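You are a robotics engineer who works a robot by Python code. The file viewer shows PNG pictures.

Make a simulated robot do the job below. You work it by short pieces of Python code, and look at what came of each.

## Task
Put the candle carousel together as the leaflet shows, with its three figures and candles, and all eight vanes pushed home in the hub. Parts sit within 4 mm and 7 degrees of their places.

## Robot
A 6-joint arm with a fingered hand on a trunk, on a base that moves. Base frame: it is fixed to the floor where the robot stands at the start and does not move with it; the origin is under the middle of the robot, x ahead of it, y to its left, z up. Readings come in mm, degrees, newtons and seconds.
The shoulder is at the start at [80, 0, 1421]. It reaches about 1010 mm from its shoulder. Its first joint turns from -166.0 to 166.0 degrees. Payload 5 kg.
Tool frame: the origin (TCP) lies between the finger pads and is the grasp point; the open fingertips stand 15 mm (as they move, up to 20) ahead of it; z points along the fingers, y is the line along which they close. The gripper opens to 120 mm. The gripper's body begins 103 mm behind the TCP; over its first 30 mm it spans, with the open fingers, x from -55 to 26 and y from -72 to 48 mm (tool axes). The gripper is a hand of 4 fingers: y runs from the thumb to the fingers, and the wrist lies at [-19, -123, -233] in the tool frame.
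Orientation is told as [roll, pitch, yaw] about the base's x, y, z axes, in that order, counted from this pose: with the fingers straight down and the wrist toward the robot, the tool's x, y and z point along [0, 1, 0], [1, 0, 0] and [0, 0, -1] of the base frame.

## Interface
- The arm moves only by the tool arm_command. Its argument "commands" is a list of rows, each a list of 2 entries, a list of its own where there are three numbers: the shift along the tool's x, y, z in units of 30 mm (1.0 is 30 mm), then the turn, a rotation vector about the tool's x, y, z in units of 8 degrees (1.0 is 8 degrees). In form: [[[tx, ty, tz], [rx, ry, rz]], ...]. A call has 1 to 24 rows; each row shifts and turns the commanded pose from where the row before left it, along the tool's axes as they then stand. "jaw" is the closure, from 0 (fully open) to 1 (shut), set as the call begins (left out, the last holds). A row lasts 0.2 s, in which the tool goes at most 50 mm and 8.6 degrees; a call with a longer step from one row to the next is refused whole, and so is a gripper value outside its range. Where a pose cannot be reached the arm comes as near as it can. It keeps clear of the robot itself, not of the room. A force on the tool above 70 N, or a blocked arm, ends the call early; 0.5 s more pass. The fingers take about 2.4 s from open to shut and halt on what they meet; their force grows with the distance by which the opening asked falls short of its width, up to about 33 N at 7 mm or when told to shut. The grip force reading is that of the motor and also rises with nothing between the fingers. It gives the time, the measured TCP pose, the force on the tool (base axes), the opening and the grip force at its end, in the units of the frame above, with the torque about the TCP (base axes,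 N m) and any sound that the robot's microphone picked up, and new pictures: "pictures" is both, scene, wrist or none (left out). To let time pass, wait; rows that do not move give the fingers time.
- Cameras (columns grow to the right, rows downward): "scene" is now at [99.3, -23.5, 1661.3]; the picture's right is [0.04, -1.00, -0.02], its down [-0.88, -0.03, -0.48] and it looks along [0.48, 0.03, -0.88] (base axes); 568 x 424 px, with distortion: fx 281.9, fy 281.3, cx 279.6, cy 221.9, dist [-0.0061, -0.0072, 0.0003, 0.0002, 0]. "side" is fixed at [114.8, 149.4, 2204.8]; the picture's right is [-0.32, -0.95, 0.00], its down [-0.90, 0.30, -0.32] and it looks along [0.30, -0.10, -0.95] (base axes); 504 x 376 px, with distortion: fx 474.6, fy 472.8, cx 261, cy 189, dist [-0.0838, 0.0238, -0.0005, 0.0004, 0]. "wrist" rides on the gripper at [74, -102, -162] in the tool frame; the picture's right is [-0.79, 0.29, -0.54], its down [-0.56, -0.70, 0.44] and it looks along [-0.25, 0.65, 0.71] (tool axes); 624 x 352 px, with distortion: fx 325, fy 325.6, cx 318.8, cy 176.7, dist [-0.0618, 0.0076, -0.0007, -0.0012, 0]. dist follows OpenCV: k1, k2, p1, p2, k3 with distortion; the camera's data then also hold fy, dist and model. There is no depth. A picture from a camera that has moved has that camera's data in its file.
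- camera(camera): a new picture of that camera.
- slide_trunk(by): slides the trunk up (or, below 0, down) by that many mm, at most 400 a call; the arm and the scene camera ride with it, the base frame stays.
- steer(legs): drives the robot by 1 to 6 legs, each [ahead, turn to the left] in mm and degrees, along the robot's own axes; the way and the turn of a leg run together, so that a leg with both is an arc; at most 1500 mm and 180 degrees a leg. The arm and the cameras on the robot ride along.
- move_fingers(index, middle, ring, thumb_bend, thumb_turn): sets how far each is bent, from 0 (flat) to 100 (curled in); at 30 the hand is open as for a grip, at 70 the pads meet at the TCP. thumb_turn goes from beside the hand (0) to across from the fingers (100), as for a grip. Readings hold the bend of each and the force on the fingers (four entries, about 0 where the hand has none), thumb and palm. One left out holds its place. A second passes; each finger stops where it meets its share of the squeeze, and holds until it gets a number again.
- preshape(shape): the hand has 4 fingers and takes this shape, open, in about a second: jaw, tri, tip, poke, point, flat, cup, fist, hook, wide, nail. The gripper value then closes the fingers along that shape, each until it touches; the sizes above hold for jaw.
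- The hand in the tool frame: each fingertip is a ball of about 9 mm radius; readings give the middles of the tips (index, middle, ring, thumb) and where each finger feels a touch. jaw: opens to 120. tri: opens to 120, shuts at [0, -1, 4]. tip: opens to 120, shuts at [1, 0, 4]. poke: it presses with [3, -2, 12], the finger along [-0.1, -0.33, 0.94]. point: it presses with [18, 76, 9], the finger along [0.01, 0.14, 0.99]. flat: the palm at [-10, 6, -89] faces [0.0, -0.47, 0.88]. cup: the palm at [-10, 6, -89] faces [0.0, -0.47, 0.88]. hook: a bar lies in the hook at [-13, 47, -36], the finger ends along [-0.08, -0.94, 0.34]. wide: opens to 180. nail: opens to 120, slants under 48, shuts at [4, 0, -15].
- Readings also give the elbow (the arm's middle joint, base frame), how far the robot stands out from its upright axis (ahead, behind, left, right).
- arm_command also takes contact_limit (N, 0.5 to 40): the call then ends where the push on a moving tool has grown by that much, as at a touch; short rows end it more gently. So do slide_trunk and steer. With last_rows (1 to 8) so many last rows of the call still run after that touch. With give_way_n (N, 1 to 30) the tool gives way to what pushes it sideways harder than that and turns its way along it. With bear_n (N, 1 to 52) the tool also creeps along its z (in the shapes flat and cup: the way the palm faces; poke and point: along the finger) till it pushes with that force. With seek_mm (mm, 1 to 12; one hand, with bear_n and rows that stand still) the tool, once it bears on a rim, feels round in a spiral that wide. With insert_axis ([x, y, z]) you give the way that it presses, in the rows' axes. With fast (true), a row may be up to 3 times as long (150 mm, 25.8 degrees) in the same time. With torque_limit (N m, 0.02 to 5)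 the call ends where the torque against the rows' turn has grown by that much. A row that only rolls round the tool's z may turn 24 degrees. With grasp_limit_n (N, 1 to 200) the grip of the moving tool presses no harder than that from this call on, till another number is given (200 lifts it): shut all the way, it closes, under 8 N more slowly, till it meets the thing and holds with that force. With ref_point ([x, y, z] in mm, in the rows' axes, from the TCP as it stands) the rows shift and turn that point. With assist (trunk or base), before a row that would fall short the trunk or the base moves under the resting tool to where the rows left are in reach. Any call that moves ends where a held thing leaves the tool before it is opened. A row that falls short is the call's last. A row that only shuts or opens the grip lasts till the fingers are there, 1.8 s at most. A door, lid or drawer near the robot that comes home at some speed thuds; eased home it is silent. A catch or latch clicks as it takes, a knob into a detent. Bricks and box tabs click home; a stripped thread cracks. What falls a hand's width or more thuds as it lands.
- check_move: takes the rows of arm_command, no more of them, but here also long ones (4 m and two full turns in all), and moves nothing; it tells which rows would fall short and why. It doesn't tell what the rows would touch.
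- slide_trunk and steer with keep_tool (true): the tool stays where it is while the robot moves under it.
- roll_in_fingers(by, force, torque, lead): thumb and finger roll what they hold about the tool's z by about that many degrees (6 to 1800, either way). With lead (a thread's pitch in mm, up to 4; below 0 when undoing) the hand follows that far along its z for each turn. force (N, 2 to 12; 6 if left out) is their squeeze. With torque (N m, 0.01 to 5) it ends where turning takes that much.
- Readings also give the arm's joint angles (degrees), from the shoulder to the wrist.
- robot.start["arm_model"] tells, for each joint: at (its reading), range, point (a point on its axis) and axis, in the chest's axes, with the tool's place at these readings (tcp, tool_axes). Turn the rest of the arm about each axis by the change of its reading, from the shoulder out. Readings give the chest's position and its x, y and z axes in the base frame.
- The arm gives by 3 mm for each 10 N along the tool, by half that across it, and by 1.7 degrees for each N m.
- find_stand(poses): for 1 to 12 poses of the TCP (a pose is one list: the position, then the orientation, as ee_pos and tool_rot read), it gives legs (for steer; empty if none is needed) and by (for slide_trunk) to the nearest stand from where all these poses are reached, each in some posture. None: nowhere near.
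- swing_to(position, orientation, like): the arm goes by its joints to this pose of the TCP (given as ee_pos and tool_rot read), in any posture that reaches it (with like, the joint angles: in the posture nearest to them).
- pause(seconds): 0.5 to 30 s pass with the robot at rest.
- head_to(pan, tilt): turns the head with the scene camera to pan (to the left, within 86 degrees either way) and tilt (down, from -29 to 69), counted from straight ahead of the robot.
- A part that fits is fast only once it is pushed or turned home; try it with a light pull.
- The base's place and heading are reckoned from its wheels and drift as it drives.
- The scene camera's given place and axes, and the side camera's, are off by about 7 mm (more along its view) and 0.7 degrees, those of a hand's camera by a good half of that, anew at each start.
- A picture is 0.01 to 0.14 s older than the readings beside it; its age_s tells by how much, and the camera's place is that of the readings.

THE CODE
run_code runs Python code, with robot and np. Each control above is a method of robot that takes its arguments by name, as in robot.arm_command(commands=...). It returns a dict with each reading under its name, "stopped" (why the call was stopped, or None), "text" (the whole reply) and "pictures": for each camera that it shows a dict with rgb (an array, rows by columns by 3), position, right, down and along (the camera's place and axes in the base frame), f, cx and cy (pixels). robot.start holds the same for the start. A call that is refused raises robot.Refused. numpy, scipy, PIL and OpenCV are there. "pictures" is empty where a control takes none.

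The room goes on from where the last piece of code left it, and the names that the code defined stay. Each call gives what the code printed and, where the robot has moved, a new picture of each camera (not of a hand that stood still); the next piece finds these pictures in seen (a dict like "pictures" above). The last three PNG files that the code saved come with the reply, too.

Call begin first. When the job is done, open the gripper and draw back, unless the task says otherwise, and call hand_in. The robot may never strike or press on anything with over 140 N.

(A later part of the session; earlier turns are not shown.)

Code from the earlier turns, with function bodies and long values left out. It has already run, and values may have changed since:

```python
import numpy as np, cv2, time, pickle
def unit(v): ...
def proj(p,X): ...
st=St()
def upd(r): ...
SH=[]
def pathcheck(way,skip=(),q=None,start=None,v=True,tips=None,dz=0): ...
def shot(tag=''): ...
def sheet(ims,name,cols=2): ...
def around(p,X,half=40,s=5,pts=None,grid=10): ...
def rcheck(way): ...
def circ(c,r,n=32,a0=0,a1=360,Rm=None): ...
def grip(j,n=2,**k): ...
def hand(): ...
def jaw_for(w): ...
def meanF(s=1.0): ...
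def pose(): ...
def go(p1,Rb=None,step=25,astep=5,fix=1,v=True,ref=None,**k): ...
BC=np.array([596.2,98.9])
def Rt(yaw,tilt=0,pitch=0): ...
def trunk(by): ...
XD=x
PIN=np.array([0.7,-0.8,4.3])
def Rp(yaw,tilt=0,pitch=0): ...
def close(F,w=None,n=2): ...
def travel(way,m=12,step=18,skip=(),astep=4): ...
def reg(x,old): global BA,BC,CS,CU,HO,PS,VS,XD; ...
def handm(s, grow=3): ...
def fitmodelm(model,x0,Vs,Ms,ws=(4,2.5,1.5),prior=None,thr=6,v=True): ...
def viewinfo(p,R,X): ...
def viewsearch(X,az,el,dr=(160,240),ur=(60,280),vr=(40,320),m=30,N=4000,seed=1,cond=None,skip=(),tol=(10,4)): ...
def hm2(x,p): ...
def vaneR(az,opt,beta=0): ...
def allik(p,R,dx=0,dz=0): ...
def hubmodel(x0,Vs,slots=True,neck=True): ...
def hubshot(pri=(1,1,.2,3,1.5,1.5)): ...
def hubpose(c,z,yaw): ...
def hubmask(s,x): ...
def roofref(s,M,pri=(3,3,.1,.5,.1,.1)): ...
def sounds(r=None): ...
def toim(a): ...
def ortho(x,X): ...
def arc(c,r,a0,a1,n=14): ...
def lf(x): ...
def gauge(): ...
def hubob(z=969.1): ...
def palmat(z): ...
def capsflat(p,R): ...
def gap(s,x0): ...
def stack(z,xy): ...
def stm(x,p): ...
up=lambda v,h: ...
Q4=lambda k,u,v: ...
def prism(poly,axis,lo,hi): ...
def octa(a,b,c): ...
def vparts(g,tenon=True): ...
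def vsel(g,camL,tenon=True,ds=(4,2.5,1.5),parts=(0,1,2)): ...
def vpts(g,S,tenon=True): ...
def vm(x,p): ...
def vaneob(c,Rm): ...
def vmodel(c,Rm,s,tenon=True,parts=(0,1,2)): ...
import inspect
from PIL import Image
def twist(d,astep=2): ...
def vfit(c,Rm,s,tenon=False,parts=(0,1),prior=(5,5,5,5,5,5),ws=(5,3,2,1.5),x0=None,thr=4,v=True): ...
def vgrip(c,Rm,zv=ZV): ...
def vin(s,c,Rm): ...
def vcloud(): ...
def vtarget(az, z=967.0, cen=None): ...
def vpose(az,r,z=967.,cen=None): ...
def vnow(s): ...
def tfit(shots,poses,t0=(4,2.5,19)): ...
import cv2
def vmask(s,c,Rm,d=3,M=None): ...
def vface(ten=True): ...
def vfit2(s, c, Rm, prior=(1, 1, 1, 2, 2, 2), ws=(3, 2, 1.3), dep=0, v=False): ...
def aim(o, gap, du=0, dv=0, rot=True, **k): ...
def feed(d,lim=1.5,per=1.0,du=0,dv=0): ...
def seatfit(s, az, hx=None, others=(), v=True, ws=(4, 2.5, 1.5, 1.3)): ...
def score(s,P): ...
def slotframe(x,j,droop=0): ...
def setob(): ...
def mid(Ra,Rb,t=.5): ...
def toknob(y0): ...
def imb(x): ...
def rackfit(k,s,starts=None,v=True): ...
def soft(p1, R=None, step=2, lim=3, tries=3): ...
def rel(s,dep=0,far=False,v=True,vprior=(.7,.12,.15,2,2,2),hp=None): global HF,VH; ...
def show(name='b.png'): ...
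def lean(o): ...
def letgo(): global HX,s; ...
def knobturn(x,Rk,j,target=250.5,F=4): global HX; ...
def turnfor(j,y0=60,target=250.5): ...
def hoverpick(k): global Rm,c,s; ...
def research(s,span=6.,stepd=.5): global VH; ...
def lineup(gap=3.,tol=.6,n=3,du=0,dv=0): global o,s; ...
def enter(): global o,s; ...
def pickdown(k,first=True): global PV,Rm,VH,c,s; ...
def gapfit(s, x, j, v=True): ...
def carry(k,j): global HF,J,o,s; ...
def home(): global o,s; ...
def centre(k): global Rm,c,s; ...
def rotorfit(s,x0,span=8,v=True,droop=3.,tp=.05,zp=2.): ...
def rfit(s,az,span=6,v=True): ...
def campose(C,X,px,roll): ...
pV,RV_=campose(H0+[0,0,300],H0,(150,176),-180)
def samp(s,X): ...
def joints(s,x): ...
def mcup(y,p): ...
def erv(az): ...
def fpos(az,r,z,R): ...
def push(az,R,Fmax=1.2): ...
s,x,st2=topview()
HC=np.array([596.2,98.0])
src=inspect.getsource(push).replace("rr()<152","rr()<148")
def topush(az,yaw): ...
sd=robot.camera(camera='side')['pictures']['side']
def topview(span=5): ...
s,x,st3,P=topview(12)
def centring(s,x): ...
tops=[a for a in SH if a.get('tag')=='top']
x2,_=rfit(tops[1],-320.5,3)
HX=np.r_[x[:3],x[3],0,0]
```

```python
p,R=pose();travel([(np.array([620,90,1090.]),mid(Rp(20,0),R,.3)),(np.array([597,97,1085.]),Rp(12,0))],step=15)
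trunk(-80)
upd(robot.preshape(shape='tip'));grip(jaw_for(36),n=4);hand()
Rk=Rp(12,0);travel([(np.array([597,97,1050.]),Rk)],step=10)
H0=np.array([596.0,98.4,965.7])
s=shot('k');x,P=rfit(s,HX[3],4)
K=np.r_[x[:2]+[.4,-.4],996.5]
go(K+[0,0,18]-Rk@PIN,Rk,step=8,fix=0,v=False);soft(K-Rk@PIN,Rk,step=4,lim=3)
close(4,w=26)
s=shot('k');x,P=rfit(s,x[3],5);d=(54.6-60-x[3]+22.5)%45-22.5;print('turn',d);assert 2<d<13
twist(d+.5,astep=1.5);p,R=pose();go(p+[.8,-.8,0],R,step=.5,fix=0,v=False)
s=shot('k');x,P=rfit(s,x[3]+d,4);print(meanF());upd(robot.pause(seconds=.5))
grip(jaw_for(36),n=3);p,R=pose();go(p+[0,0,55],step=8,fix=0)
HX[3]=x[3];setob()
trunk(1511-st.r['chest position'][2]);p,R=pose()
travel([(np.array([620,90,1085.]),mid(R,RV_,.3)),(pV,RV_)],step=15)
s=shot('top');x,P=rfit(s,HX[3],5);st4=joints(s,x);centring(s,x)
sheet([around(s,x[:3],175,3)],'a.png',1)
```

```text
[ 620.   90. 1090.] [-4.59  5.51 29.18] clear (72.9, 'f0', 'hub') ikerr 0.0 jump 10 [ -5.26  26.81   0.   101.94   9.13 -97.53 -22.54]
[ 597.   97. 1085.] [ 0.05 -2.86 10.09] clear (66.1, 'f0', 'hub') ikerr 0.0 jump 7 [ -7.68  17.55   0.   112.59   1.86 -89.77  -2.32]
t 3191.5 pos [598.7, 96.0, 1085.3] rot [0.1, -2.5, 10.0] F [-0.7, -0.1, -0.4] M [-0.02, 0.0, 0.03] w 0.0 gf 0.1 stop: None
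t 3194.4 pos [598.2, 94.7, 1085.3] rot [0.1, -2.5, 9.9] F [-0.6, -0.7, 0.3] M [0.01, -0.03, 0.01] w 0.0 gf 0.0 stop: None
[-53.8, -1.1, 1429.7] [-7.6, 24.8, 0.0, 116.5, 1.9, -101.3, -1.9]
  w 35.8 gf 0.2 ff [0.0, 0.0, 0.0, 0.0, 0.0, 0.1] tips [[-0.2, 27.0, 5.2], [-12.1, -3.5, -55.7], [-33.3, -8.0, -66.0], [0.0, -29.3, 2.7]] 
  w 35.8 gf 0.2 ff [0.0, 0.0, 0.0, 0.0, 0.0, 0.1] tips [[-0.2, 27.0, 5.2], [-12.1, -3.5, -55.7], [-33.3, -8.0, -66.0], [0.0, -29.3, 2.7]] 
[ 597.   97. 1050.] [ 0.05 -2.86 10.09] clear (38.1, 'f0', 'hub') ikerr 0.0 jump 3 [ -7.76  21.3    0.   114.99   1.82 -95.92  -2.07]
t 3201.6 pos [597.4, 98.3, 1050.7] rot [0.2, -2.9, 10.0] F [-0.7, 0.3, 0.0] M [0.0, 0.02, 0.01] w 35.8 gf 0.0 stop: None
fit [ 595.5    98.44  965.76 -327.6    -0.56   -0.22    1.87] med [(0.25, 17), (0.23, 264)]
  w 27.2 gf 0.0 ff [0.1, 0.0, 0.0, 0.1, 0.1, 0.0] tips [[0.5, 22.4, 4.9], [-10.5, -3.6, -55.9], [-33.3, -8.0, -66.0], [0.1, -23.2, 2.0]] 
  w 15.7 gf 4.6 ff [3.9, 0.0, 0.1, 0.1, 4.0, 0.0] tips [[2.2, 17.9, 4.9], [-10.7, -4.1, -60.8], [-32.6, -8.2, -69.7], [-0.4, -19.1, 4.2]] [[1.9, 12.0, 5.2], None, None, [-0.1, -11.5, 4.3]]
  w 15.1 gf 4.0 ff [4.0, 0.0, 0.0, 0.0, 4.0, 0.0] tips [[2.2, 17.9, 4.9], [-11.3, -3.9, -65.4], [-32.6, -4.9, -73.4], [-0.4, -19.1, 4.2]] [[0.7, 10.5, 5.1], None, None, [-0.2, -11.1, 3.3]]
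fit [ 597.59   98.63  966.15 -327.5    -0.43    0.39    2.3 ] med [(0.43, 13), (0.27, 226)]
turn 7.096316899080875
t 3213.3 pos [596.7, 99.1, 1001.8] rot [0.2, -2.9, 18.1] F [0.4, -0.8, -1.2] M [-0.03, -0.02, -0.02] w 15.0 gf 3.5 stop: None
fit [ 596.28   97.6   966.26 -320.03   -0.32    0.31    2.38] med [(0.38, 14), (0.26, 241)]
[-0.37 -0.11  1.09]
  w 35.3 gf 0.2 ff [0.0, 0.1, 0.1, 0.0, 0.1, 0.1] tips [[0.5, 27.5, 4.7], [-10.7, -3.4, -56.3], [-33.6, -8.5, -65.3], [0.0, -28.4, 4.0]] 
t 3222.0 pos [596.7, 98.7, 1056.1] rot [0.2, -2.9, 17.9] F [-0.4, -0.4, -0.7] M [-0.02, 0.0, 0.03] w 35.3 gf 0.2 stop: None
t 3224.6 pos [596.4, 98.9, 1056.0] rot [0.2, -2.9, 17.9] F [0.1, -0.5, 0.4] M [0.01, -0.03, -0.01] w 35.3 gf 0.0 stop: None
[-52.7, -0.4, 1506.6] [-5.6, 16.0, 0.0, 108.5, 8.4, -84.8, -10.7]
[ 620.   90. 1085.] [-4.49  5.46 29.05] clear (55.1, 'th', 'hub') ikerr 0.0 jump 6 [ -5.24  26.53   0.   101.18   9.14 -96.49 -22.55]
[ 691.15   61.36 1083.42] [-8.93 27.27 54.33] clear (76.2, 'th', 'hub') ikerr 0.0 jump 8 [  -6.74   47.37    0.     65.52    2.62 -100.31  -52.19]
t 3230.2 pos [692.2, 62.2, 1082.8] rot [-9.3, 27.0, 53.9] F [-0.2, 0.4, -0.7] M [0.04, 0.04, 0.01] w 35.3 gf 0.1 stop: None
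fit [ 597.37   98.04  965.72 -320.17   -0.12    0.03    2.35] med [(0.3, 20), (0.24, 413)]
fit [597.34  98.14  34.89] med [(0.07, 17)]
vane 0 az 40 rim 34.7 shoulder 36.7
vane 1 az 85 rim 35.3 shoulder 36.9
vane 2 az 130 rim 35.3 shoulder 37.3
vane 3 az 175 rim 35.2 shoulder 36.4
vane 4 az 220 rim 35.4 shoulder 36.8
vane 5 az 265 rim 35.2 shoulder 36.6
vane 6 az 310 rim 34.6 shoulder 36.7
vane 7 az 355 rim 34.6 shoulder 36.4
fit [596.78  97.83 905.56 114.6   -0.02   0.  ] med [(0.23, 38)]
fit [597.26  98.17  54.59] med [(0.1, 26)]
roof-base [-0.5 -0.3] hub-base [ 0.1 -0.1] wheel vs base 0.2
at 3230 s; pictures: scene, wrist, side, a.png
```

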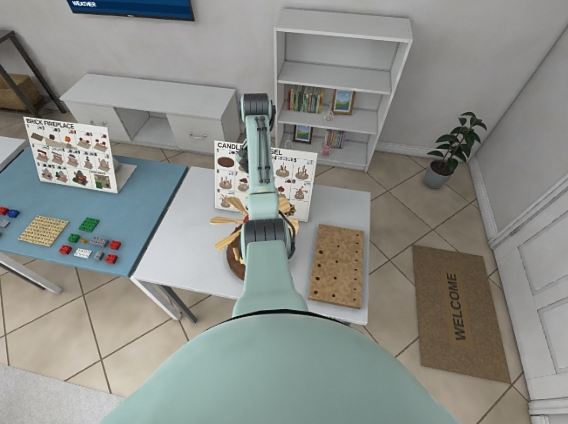

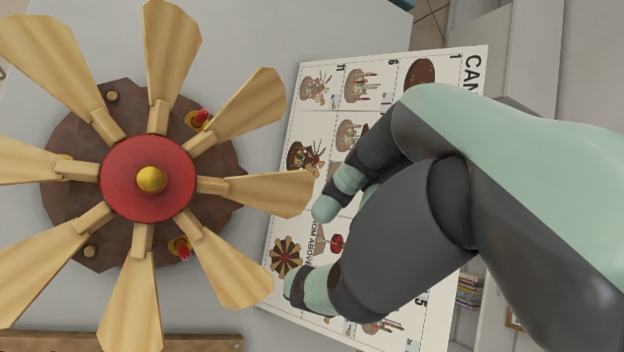

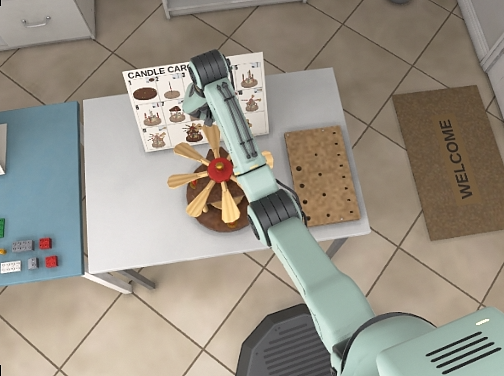

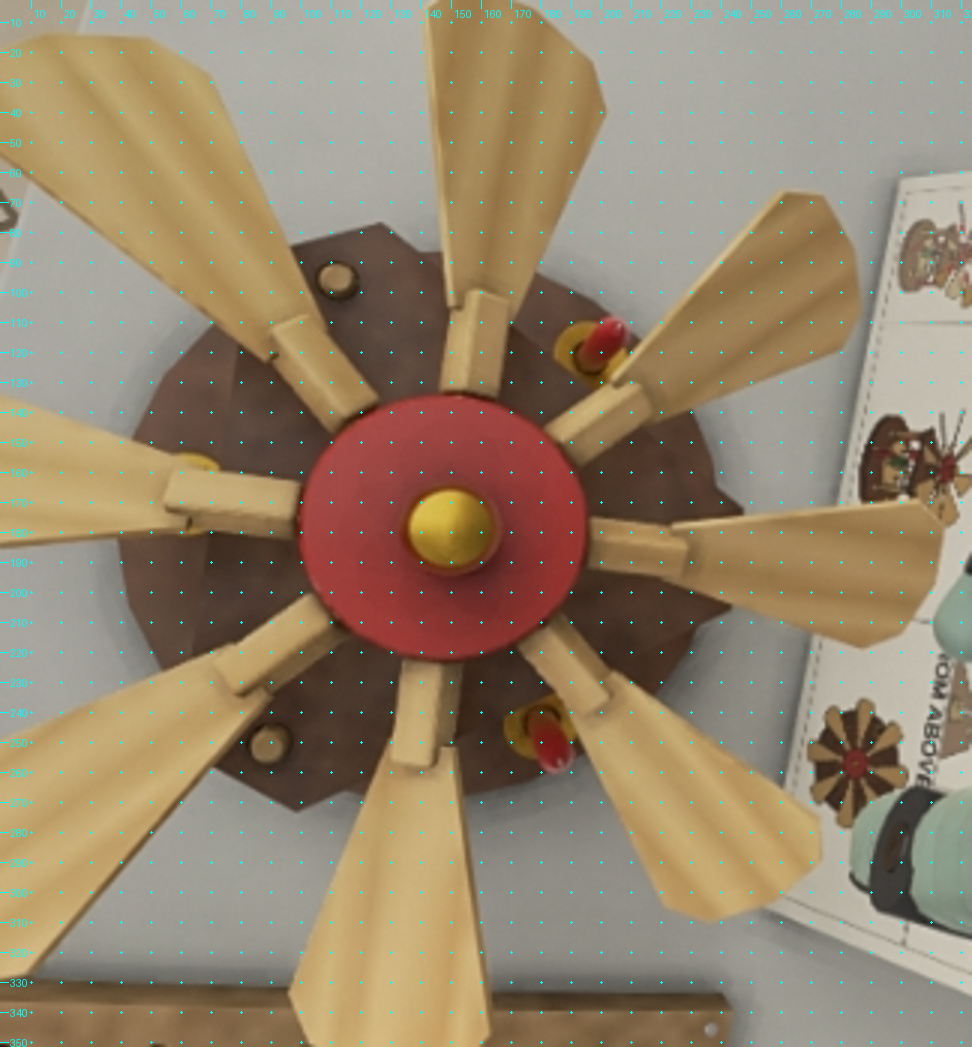

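```python
HX=np.r_[x[:3],x[3],0,0];setob()
p,R=pose();travel([(np.array([620,40,1090.]),mid(Rp(10,0),R,.3)),(np.array([580,-120,1060.]),Rp(0,0))],step=16)
trunk(-130)
p,R=pose();RS,er=vaneR(250,-1);pS=np.r_[H0[:2],0]+er*255+[0,0,930]
travel([(np.array([505,-205,985.]),mid(R,RS,.6)),(pS,RS)],step=16)
s=shot('side1');print(viewinfo(*pose(),[*BC,850]))
v=viewsearch([*BC,860],70,12,dr=(300,380),ur=(120,200),vr=(140,210),m=45,N=5000)
Image.fromarray(s['rgb']).resize((1872,1056),Image.LANCZOS).save('w.png')
```

```text
[ 620.   40. 1090.] [-5.15  5.29 22.1 ] clear (91.3, 'f0', 'hub') ikerr 0.0 jump 8 [ -1.08  25.81   0.   103.36   7.32 -97.24 -20.56]
[ 580. -120. 1060.] [ 0.05 -2.86 -1.91] clear (84.4, 'f0', 'rv5') ikerr 0.0 jump 3 [ 17.16  15.1    0.   111.14  10.22 -86.96 -12.69]
t 3238.3 pos [579.6, -120.7, 1059.1] rot [-0.2, -2.9, -1.7] F [0.1, 0.8, -1.0] M [0.02, 0.01, 0.02] w 35.3 gf 0.1 stop: None
t 3242.0 pos [579.6, -120.7, 1058.7] rot [-0.2, -3.0, -1.7] F [0.9, 0.5, -0.4] M [-0.01, 0.03, 0.0] w 35.3 gf 0.1 stop: None
[-53.9, -1.0, 1381.5] [17.0, 26.2, 0.0, 119.1, 10.4, -105.5, -9.4]
[ 505. -205.  985.] [ 48.92  31.71 -26.65] clear (101.7, 'f0', 'rv5') ikerr 0.0 jump 4 [  43.6    24.47    0.     97.43   44.12 -111.01   31.73]
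[ 508.78 -141.22  930.  ] [ 90.  60. -20.] clear (101.8, 'th', 'rv5') ikerr 0.0 jump 5 [  44.34   13.11    0.     89.94   60.19 -100.05   62.88]
t 3252.2 pos [509.1, -140.1, 929.7] rot [90.0, 59.6, -20.1] F [0.2, 0.0, 0.5] M [0.0, -0.02, -0.02] w 35.3 gf 0.0 stop: None
('px', array([253., 270.]), 'dist 468 el 26 az 71')
70 12 [459.  27. 865.] [-177.   80.   68.] [ 28.  -2.   0.  94.  63. -94.  91.] (46.7, 'th', 'rv4') ('px', array([164., 204.]), 'dist 314 el 15 az 61')
at 3252 s; pictures: scene, wrist, side, w.png
```

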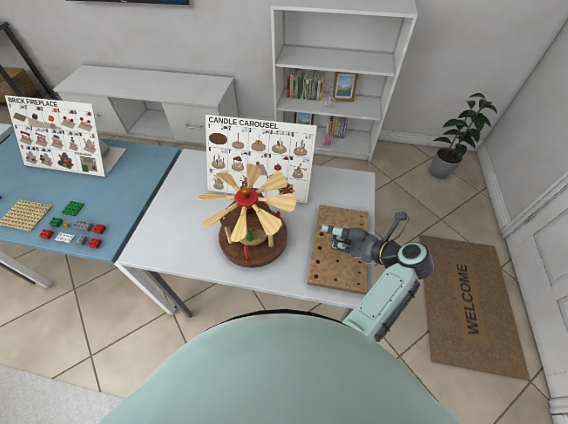

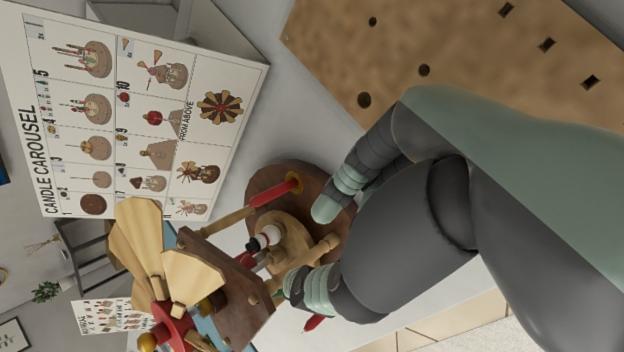

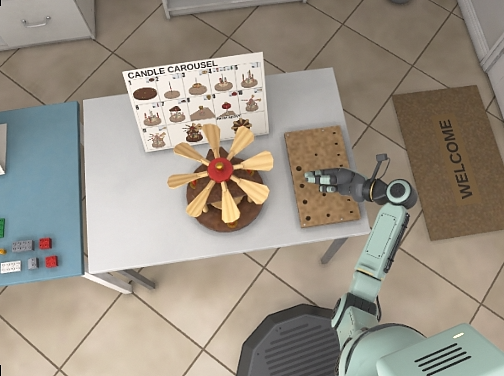

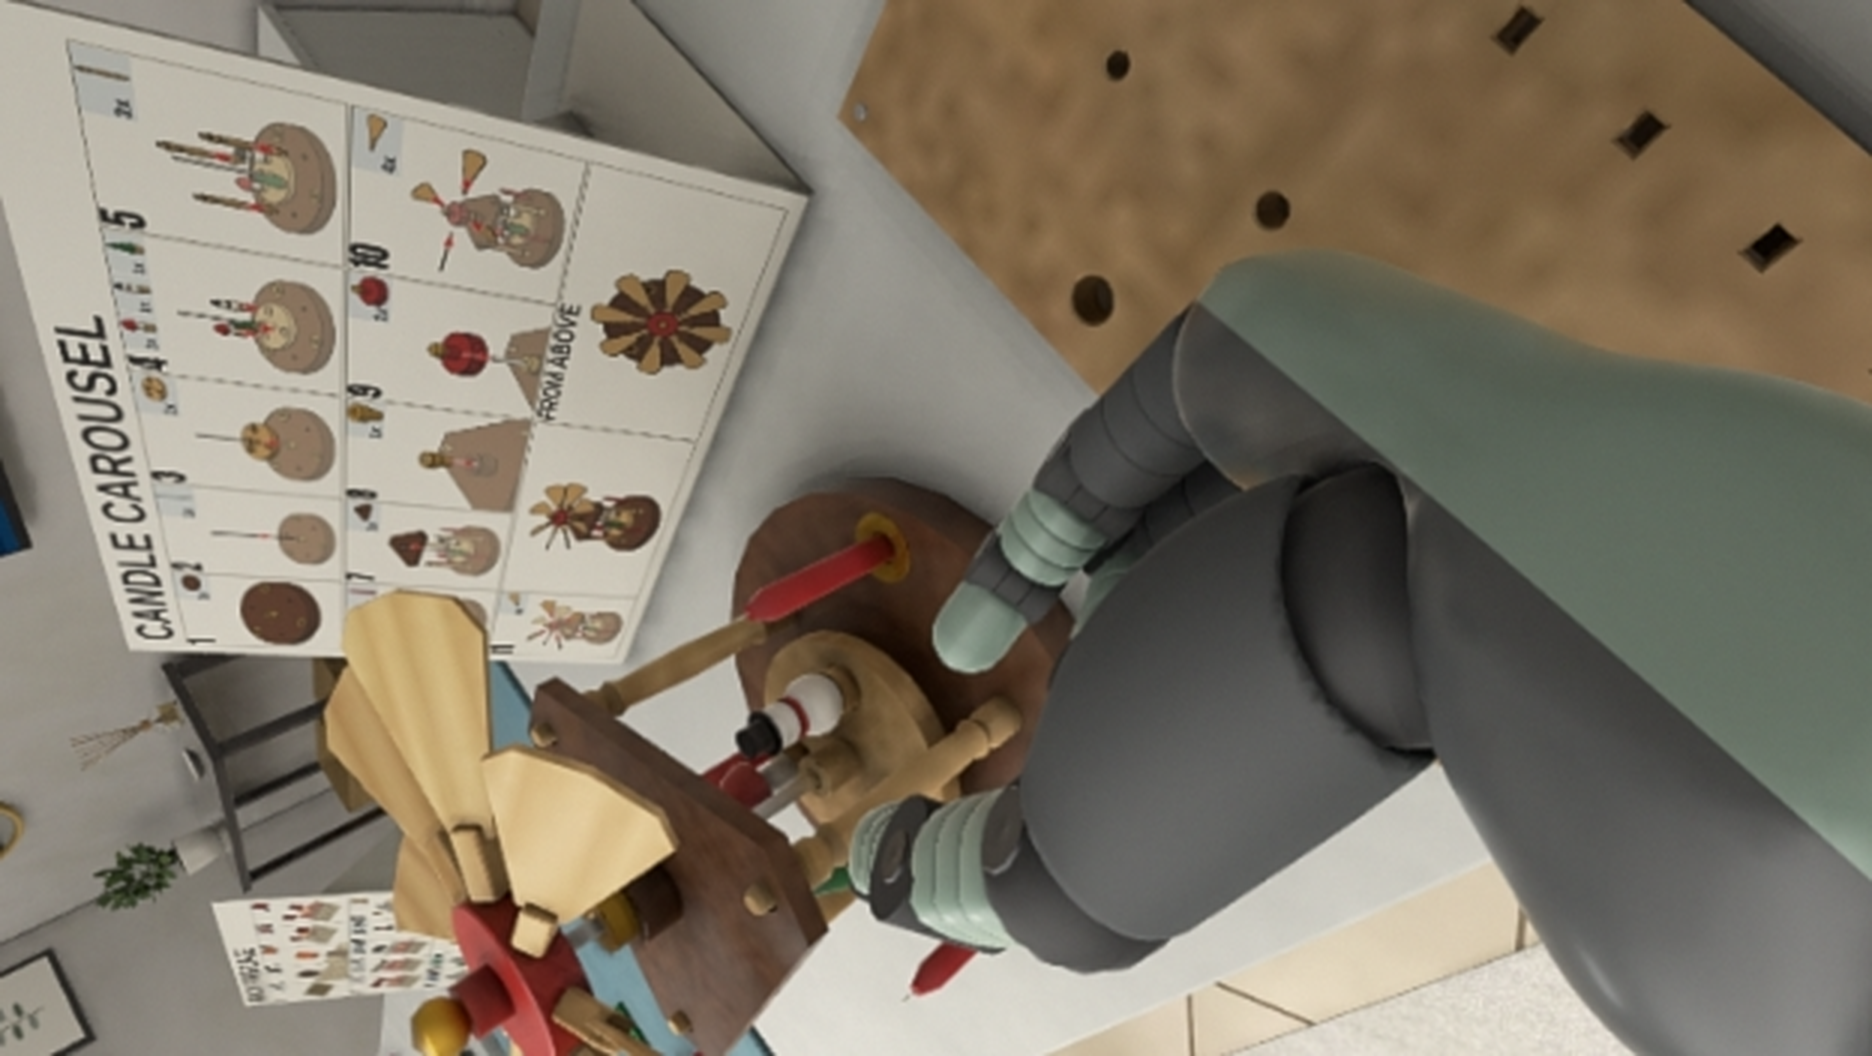

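```python
for az,el in ((70,14),(55,14),(45,18)):
    v=viewsearch([*BC,865],az,el,dr=(330,440),ur=(130,190),vr=(150,200),m=75,N=5000)
    if v:
        p,R=pose();way=[(np.r_[(p[:2]+v[0][:2])/2+[-35,-15],(p[2]+v[0][2])/2],mid(R,v[1])),v];o_=pathcheck(way);print(rcheck(way))
        if min(a[0][0] for a in o_)>55 and rcheck(way)[0]: break
else: v=None
```

```text
70 14 [ 579. -100.  839.] [ 54. -20.  10.] [ 34.  27.   0.  49.  77. -83. -51.] (77.1, 'th', 'table') ('px', array([155., 181.]), 'dist 358 el 14 az 64')
[ 508.95 -135.8   884.47] [ 75.52  18.05 -10.22] clear (99.1, 'f2', 'table') ikerr 0.0 jump 8 [ 42.38  14.58   0.    76.89  67.24 -89.68   7.53]
[ 579.11 -100.37  838.94] [ 54.13 -19.73   9.69] clear (77.1, 'th', 'table') ikerr 0.0 jump 9 [ 34.13  27.3    0.    48.74  76.87 -82.79 -51.45]
(True, 'every row is in reach')
at 3252 s; pictures: scene, wrist, side
```

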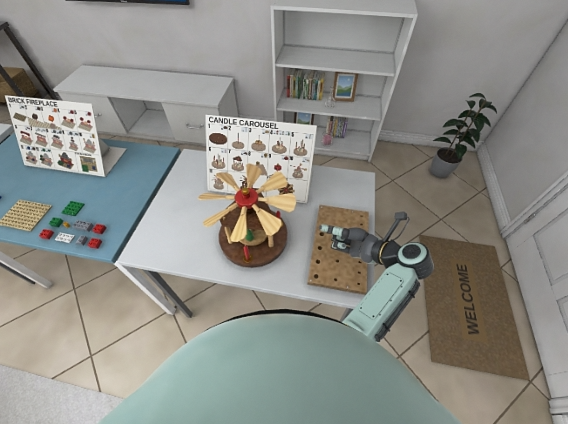

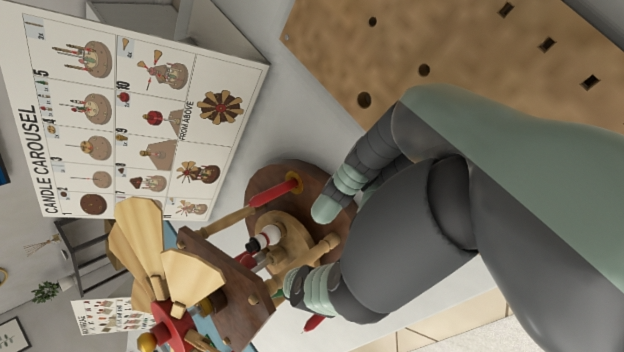

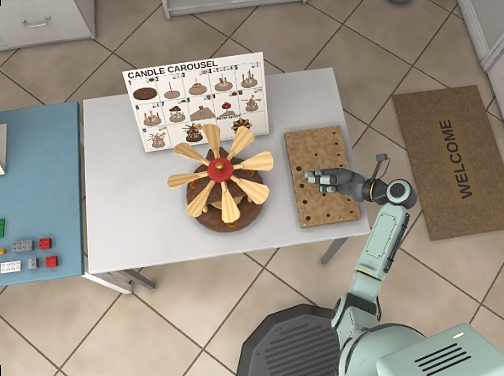

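```python
travel(way,m=50,step=14)
s=shot('side2');sSide=s
# upright, rectified view on a vertical plane through the axis
dw=unit((np.r_[BC,0]-s['position'])*[1,1,0]);et=np.cross(dw,[0,0,1])
uu=np.arange(-175,175,.25);zz=np.arange(1020,700,-.25)
X=(np.r_[BC,0]+uu[None,:,None]*et+zz[:,None,None]*np.array([0,0,1.])).reshape(-1,3)
uv=proj(s,X).astype(np.float32).reshape(len(zz),len(uu),2)
im=cv2.remap(s['rgb'],uv[...,0],uv[...,1],cv2.INTER_CUBIC)
Image.fromarray(im).save('w.png')
```

```text
[ 508.95 -135.8   884.47] [ 75.52  18.05 -10.22] clear (99.1, 'f2', 'table') ikerr 0.0 jump 8 [ 42.38  14.58   0.    76.89  67.24 -89.68   7.53]
[ 579.11 -100.37  838.94] [ 54.13 -19.73   9.69] clear (77.1, 'th', 'table') ikerr 0.0 jump 9 [ 34.13  27.3    0.    48.74  76.87 -82.79 -51.45]
t 3260.1 pos [581.6, -98.8, 839.2] rot [54.1, -20.1, 9.6] F [0.1, 0.2, -0.9] M [-0.01, 0.01, -0.01] w 35.3 gf 0.0 stop: None
at 3260 s; pictures: scene, wrist, side, w.png
```

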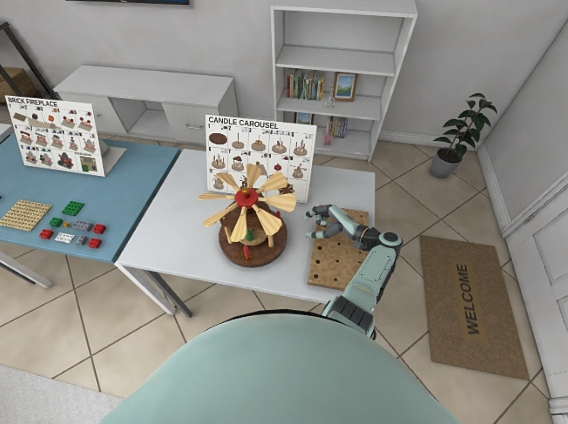

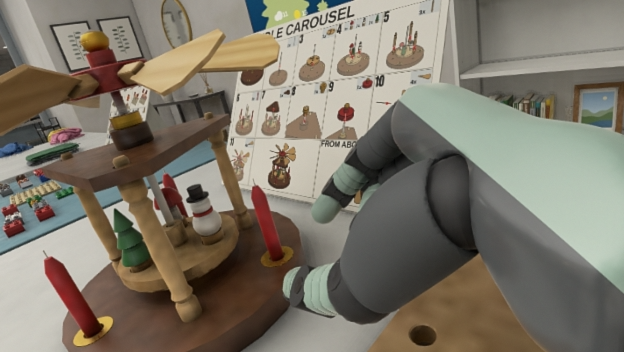

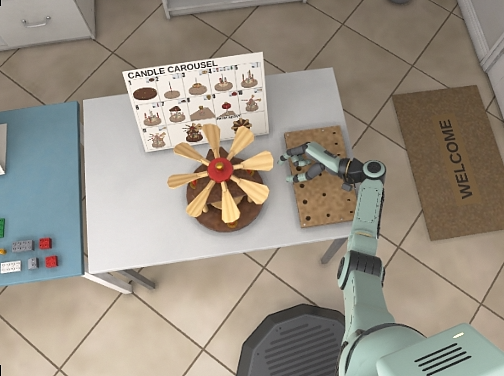

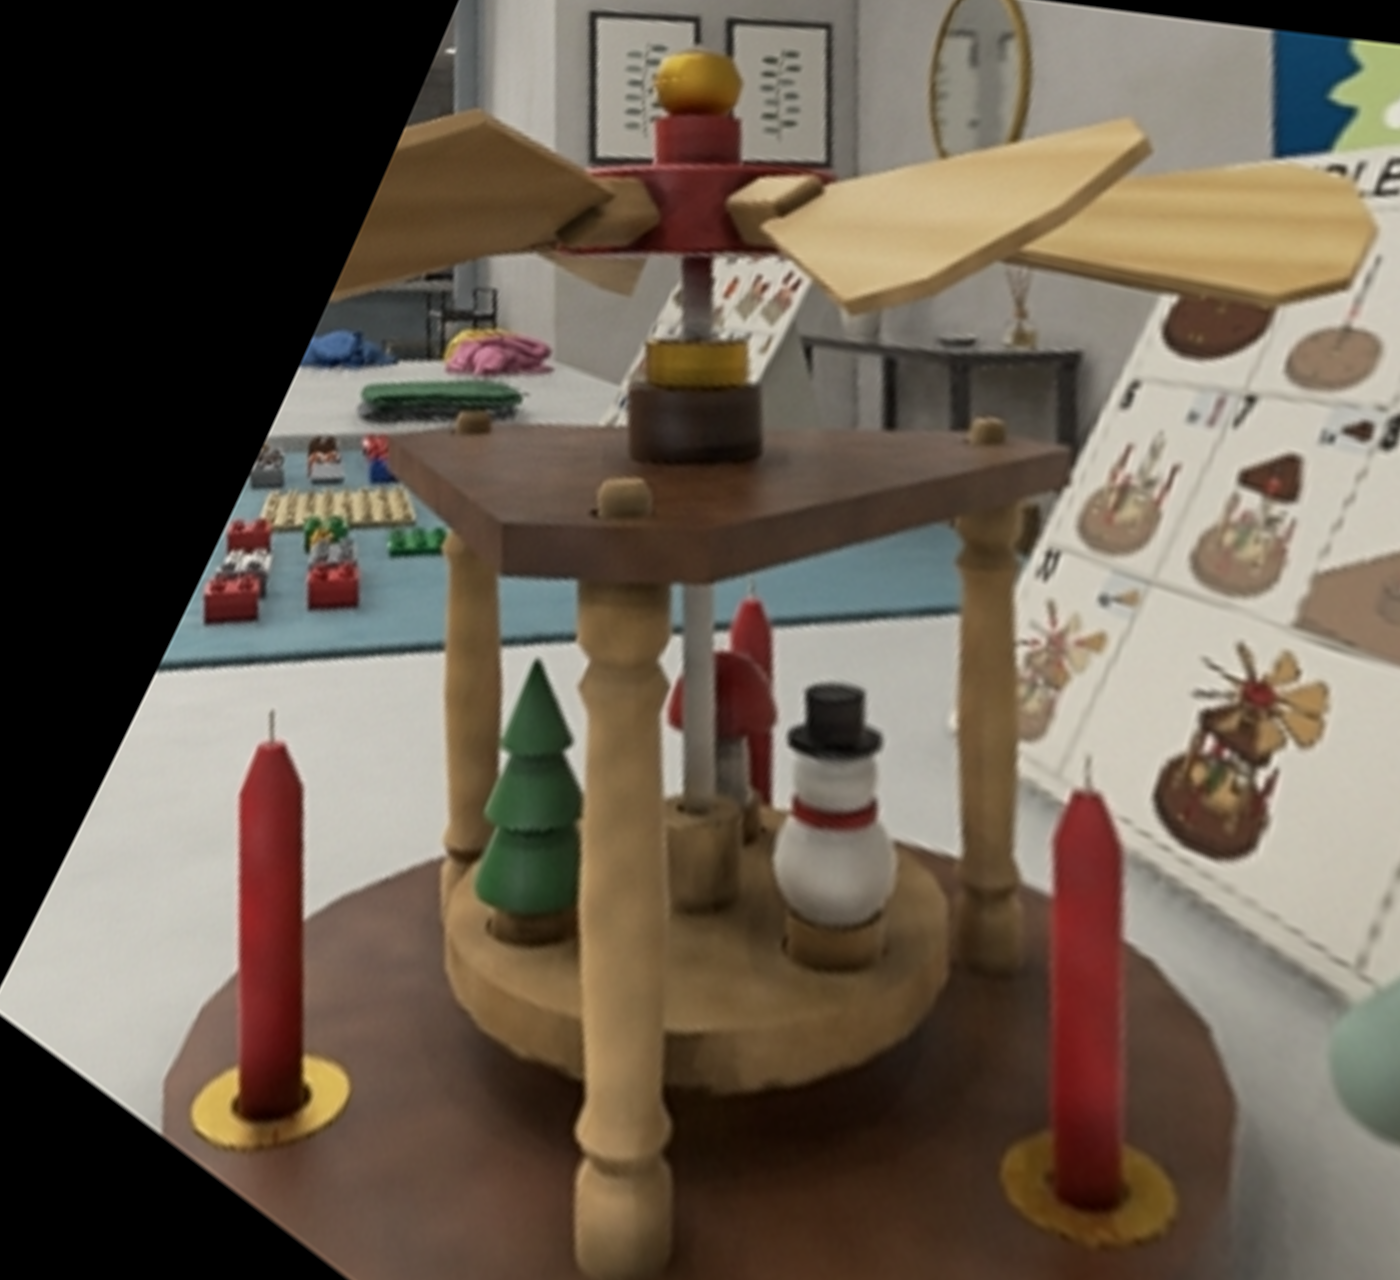

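```python
s=sSide
def figp(y,p):
    L=[]
    for k,da in (('tree',120),('snow',240)):
        a=np.radians(y[2]+da);cc=np.array([y[0]+41.1*np.cos(a),y[1]+41.1*np.sin(a),XD[2]-21.9]);az=np.degrees(np.arctan2(*(p['position']-cc)[1::-1]))
        L.append(circ(cc,11.4,14,az-80,az+80))
    return np.vstack([a[0] for a in L]),np.vstack([a[1] for a in L])
def cups(y,p):
    L=[]
    for da in (120,240):
        a=np.radians(y[2]+da);cc=np.array([y[0]+102.1*np.cos(a),y[1]+102.1*np.sin(a),766.4]);az=np.degrees(np.arctan2(*(p['position']-cc)[1::-1]));L+=[circ(cc,17,30,az-140,az+140)]
    return np.vstack([a[0] for a in L]),np.vstack([a[1] for a in L])
xb=fitmodelm(cups,[*BC,54.6],[s],[None],ws=(5,3,2,1.5),thr=8,prior=(3,3,.3))
xf=fitmodelm(figp,[xb[0],xb[1],55.5],[s],[None],ws=(4,2.5,1.5),thr=4,prior=(1,1,10))
print('turntable vs base %.1f deg'%(xf[2]-xb[2]))
sheet([around(s,[*BC,790],130,6,pts=np.vstack([cups(xb,s)[0],figp(xf,s)[0]]))],'b.png',1)
```

```text
fit [597.    97.99  54.57] med [(0.17, 58)]
fit [595.6   96.38  54.2 ] med [(0.13, 26)]
turntable vs base -0.4 deg
at 3260 s; pictures: b.png
```

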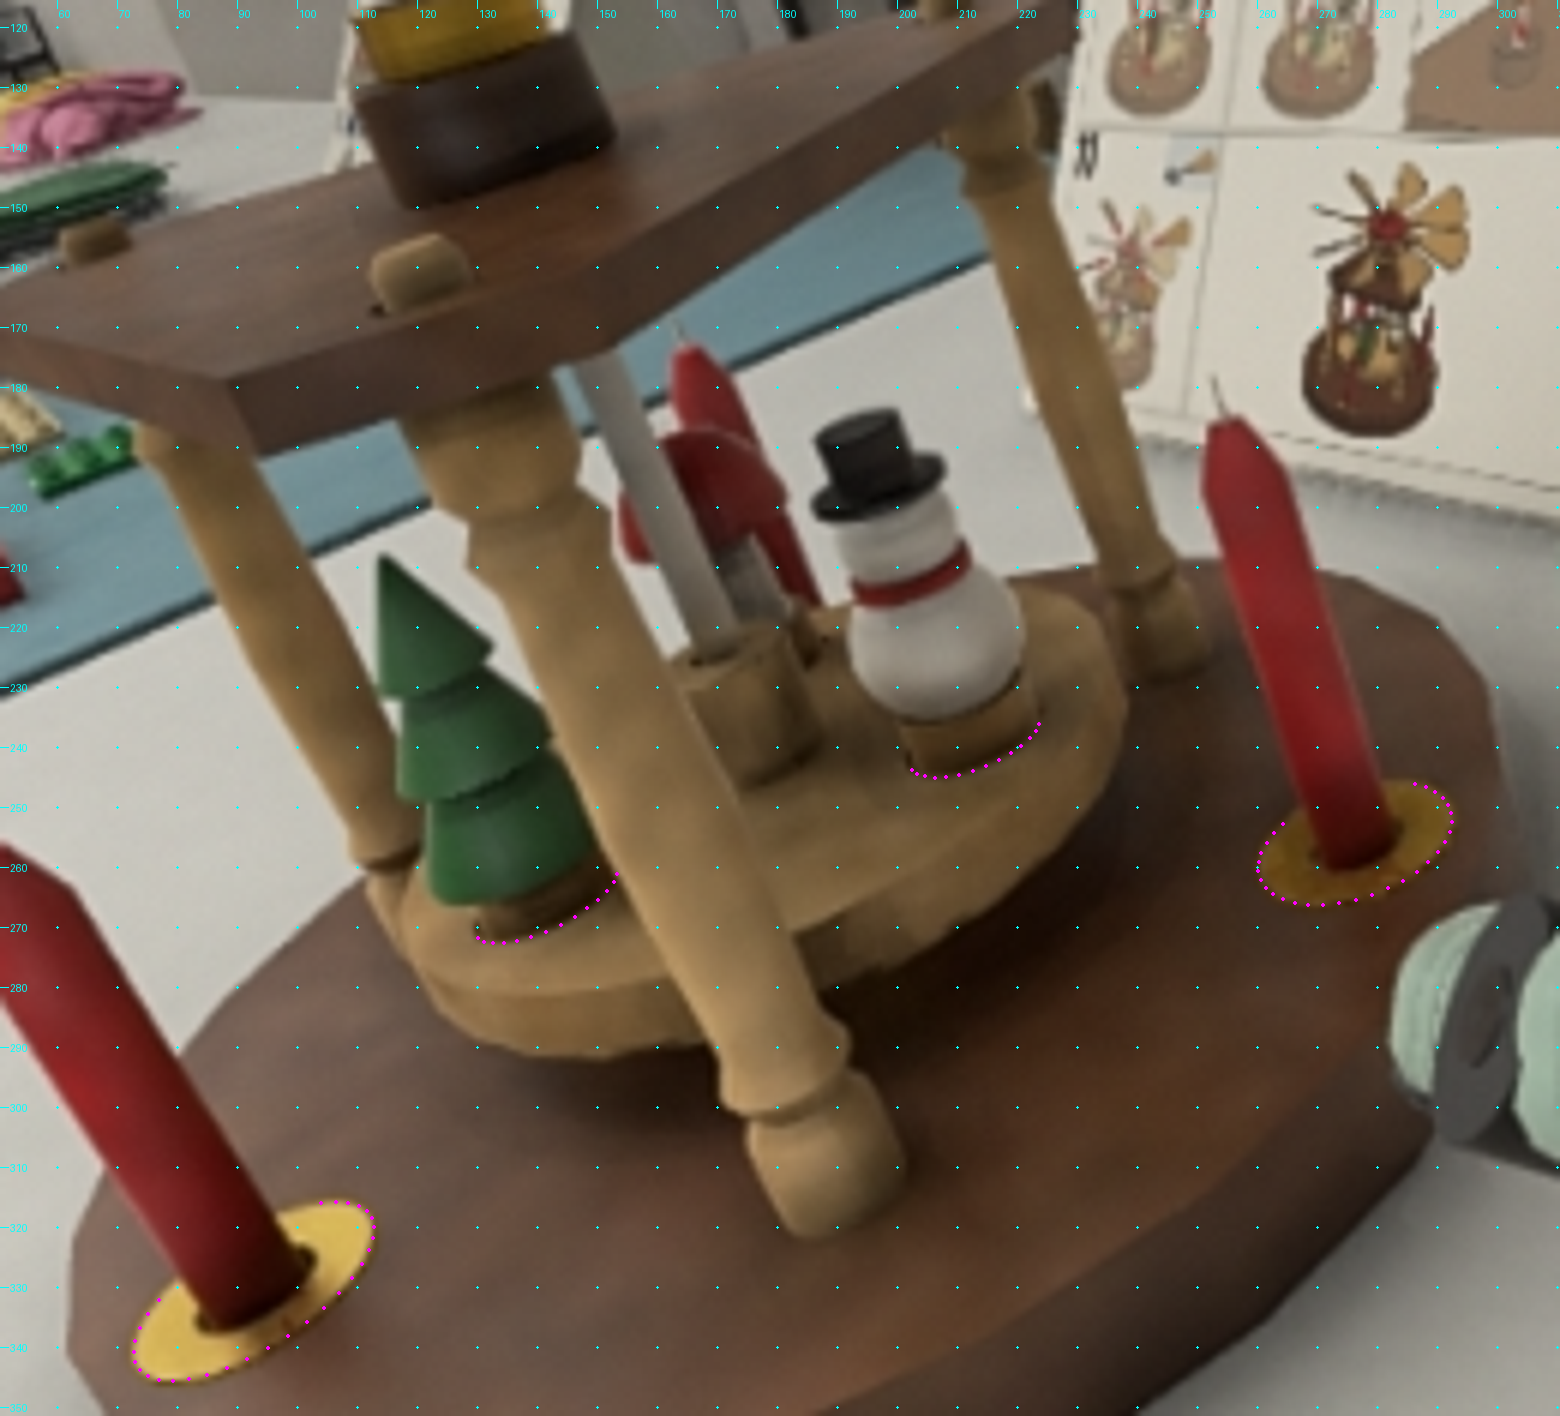

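```python
print(pose())
try:
    travel([way[0],(pS+np.array([-20,-70,50.]),RS)],m=40,step=14)
except Exception as e:
    print('ERR',repr(e))
print(pose())
```

```text
(array([ 579.11, -100.37,  838.94]), array([[-0.37,  0.93,  0.06],
       [ 0.53,  0.16,  0.83],
       [ 0.76,  0.34, -0.55]]))
[ 508.95 -135.8   884.47] [ 75.52  18.05 -10.22] clear (86.1, 'th', 'table') ikerr 0.0 jump 10 [ 42.38  14.58   0.    76.89  67.24 -89.68   7.53]
[ 488.78 -211.22  980.  ] [ 90.  60. -20.] clear (108.6, 'f2', 'table') ikerr 0.0 jump 9 [  49.49   18.92    0.     90.4    61.35 -107.54   65.66]
t 3269.4 pos [489.8, -210.3, 981.2] rot [90.5, 59.9, -19.8] F [1.4, 0.2, 0.3] M [-0.01, 0.02, -0.03] w 35.3 gf 0.0 stop: None
(array([ 488.78, -211.22,  980.  ]), array([[ 0.81,  0.47,  0.34],
       [-0.3 , -0.17,  0.94],
       [ 0.5 , -0.87, -0.  ]]))
at 3269 s; pictures: scene, wrist, side
```

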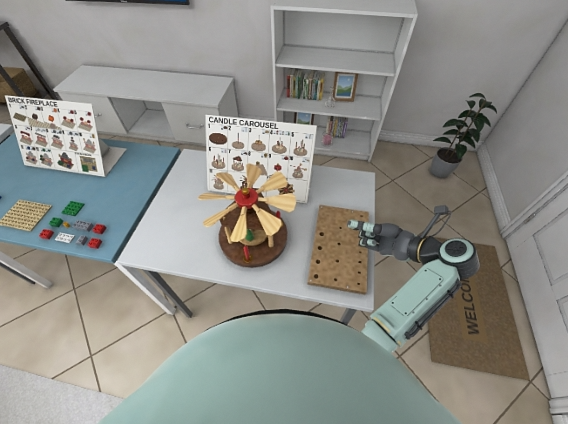

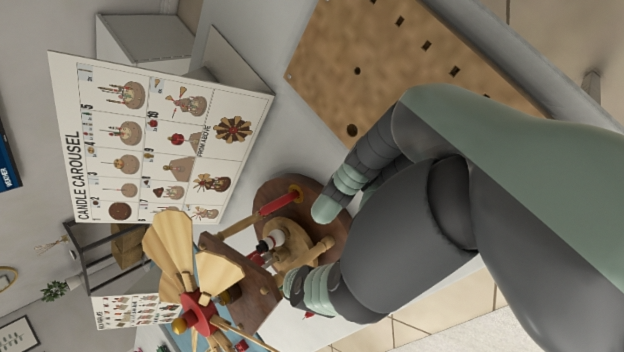

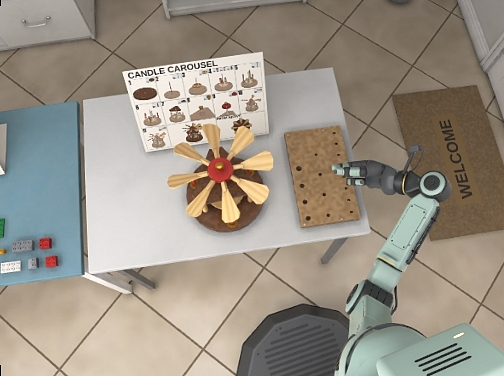

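```python
r=robot.preshape(shape='jaw'); upd(r)
r=robot.arm_command(commands=[[[0,0,0],[0,0,0]]]*3,jaw=0); upd(r)
r=robot.pause(seconds=5)
print(r['text'][:600])
from PIL import Image
a=robot.camera(camera='side')['pictures']['side']['rgb']
b=robot.camera(camera='scene')['pictures']['scene']['rgb']
A=Image.fromarray(a).crop((140,100,300,260)).resize((640,640),Image.LANCZOS)
B=Image.fromarray(b).crop((180,140,320,280)).resize((640,640),Image.LANCZOS)
S=Image.new('RGB',(1280,640));S.paste(A,(0,0));S.paste(B,(640,0));S.save('final.png')
```

```text
clock: 3276.1
ee_pos: [489.8, -210.3, 981.2]
tool_rot: [90.5, 59.9, -19.8]
force: [-0.3, 0.3, 1.0]
mean force: [0.12, -0.1, 0.04]
moment: [-0.01, 0.03, 0.0]
gripper_width: 113.1
finger_force: 0.0
shape: jaw
bend: [31.0, 30.0, 30.0, 34.0, 97.0]
finger forces: [0.0, 0.1, 0.0, 0.1, 0.1, 0.0]
fingertips: [[7.9, 67.9, 4.8], [-13.4, 69.6, 5.1], [-35.7, 68.9, -0.4], [0.1, -69.7, 1.2]]
joint angles: [49.4, 18.8, 0.0, 90.2, 61.5, -107.1, 65.6]
elbow: [120.6, -129.0, 1007.1]
trunk travel left (down, up): [-657.0, 183.0]
robot x, y, heading: [-66.6, -1.1, -0.9]
stands out: [614.0, 296.0, 338.0, 465.0]
ch
at 3276 s; pictures: scene, wrist, side, final.png
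```

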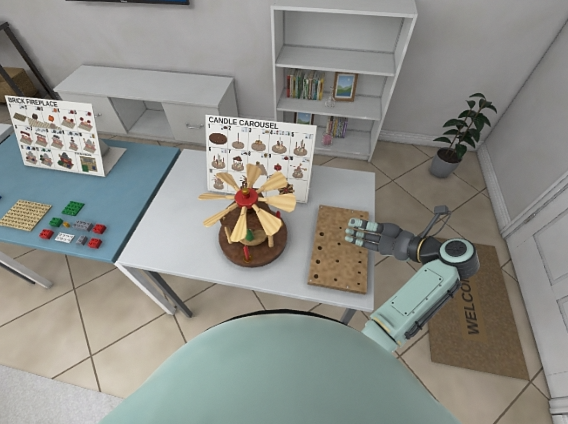

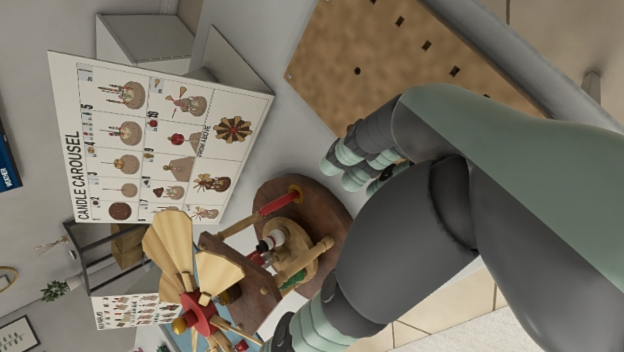

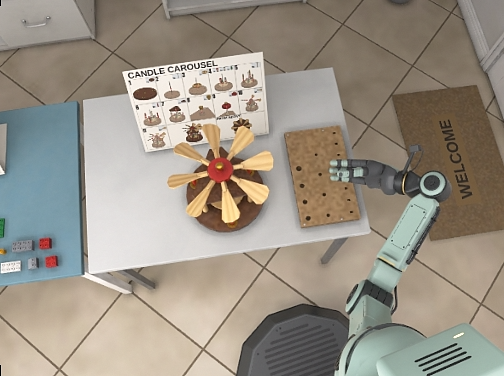

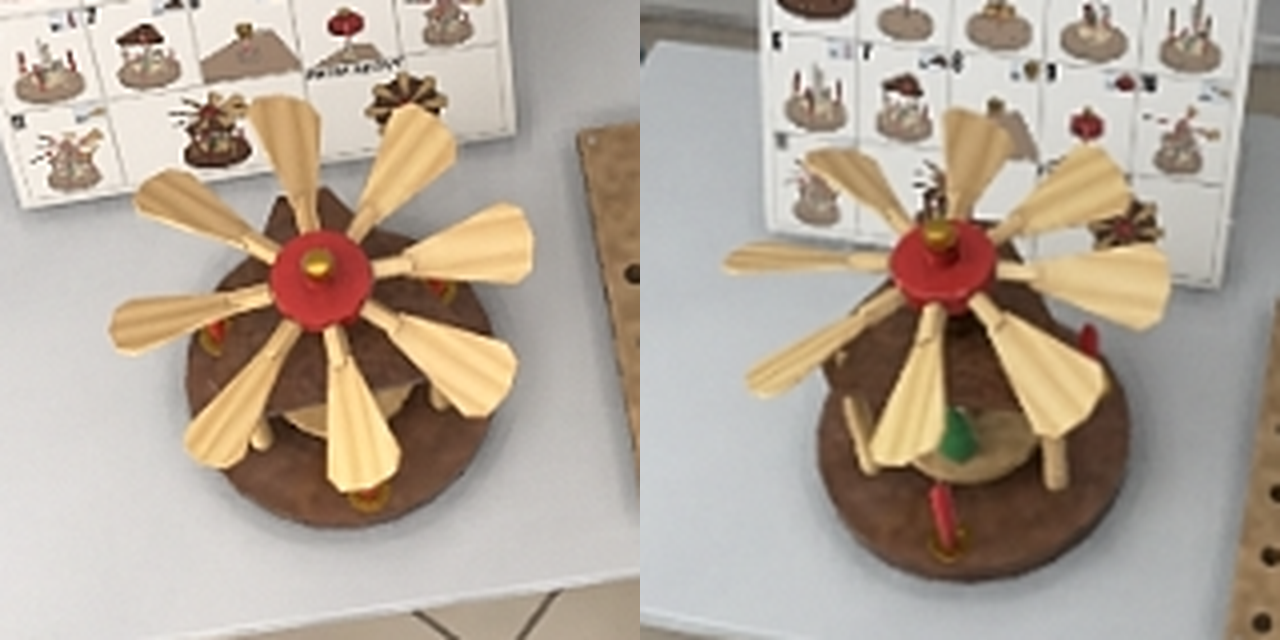

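Request:
hand_in()

```text
Handed in.
```

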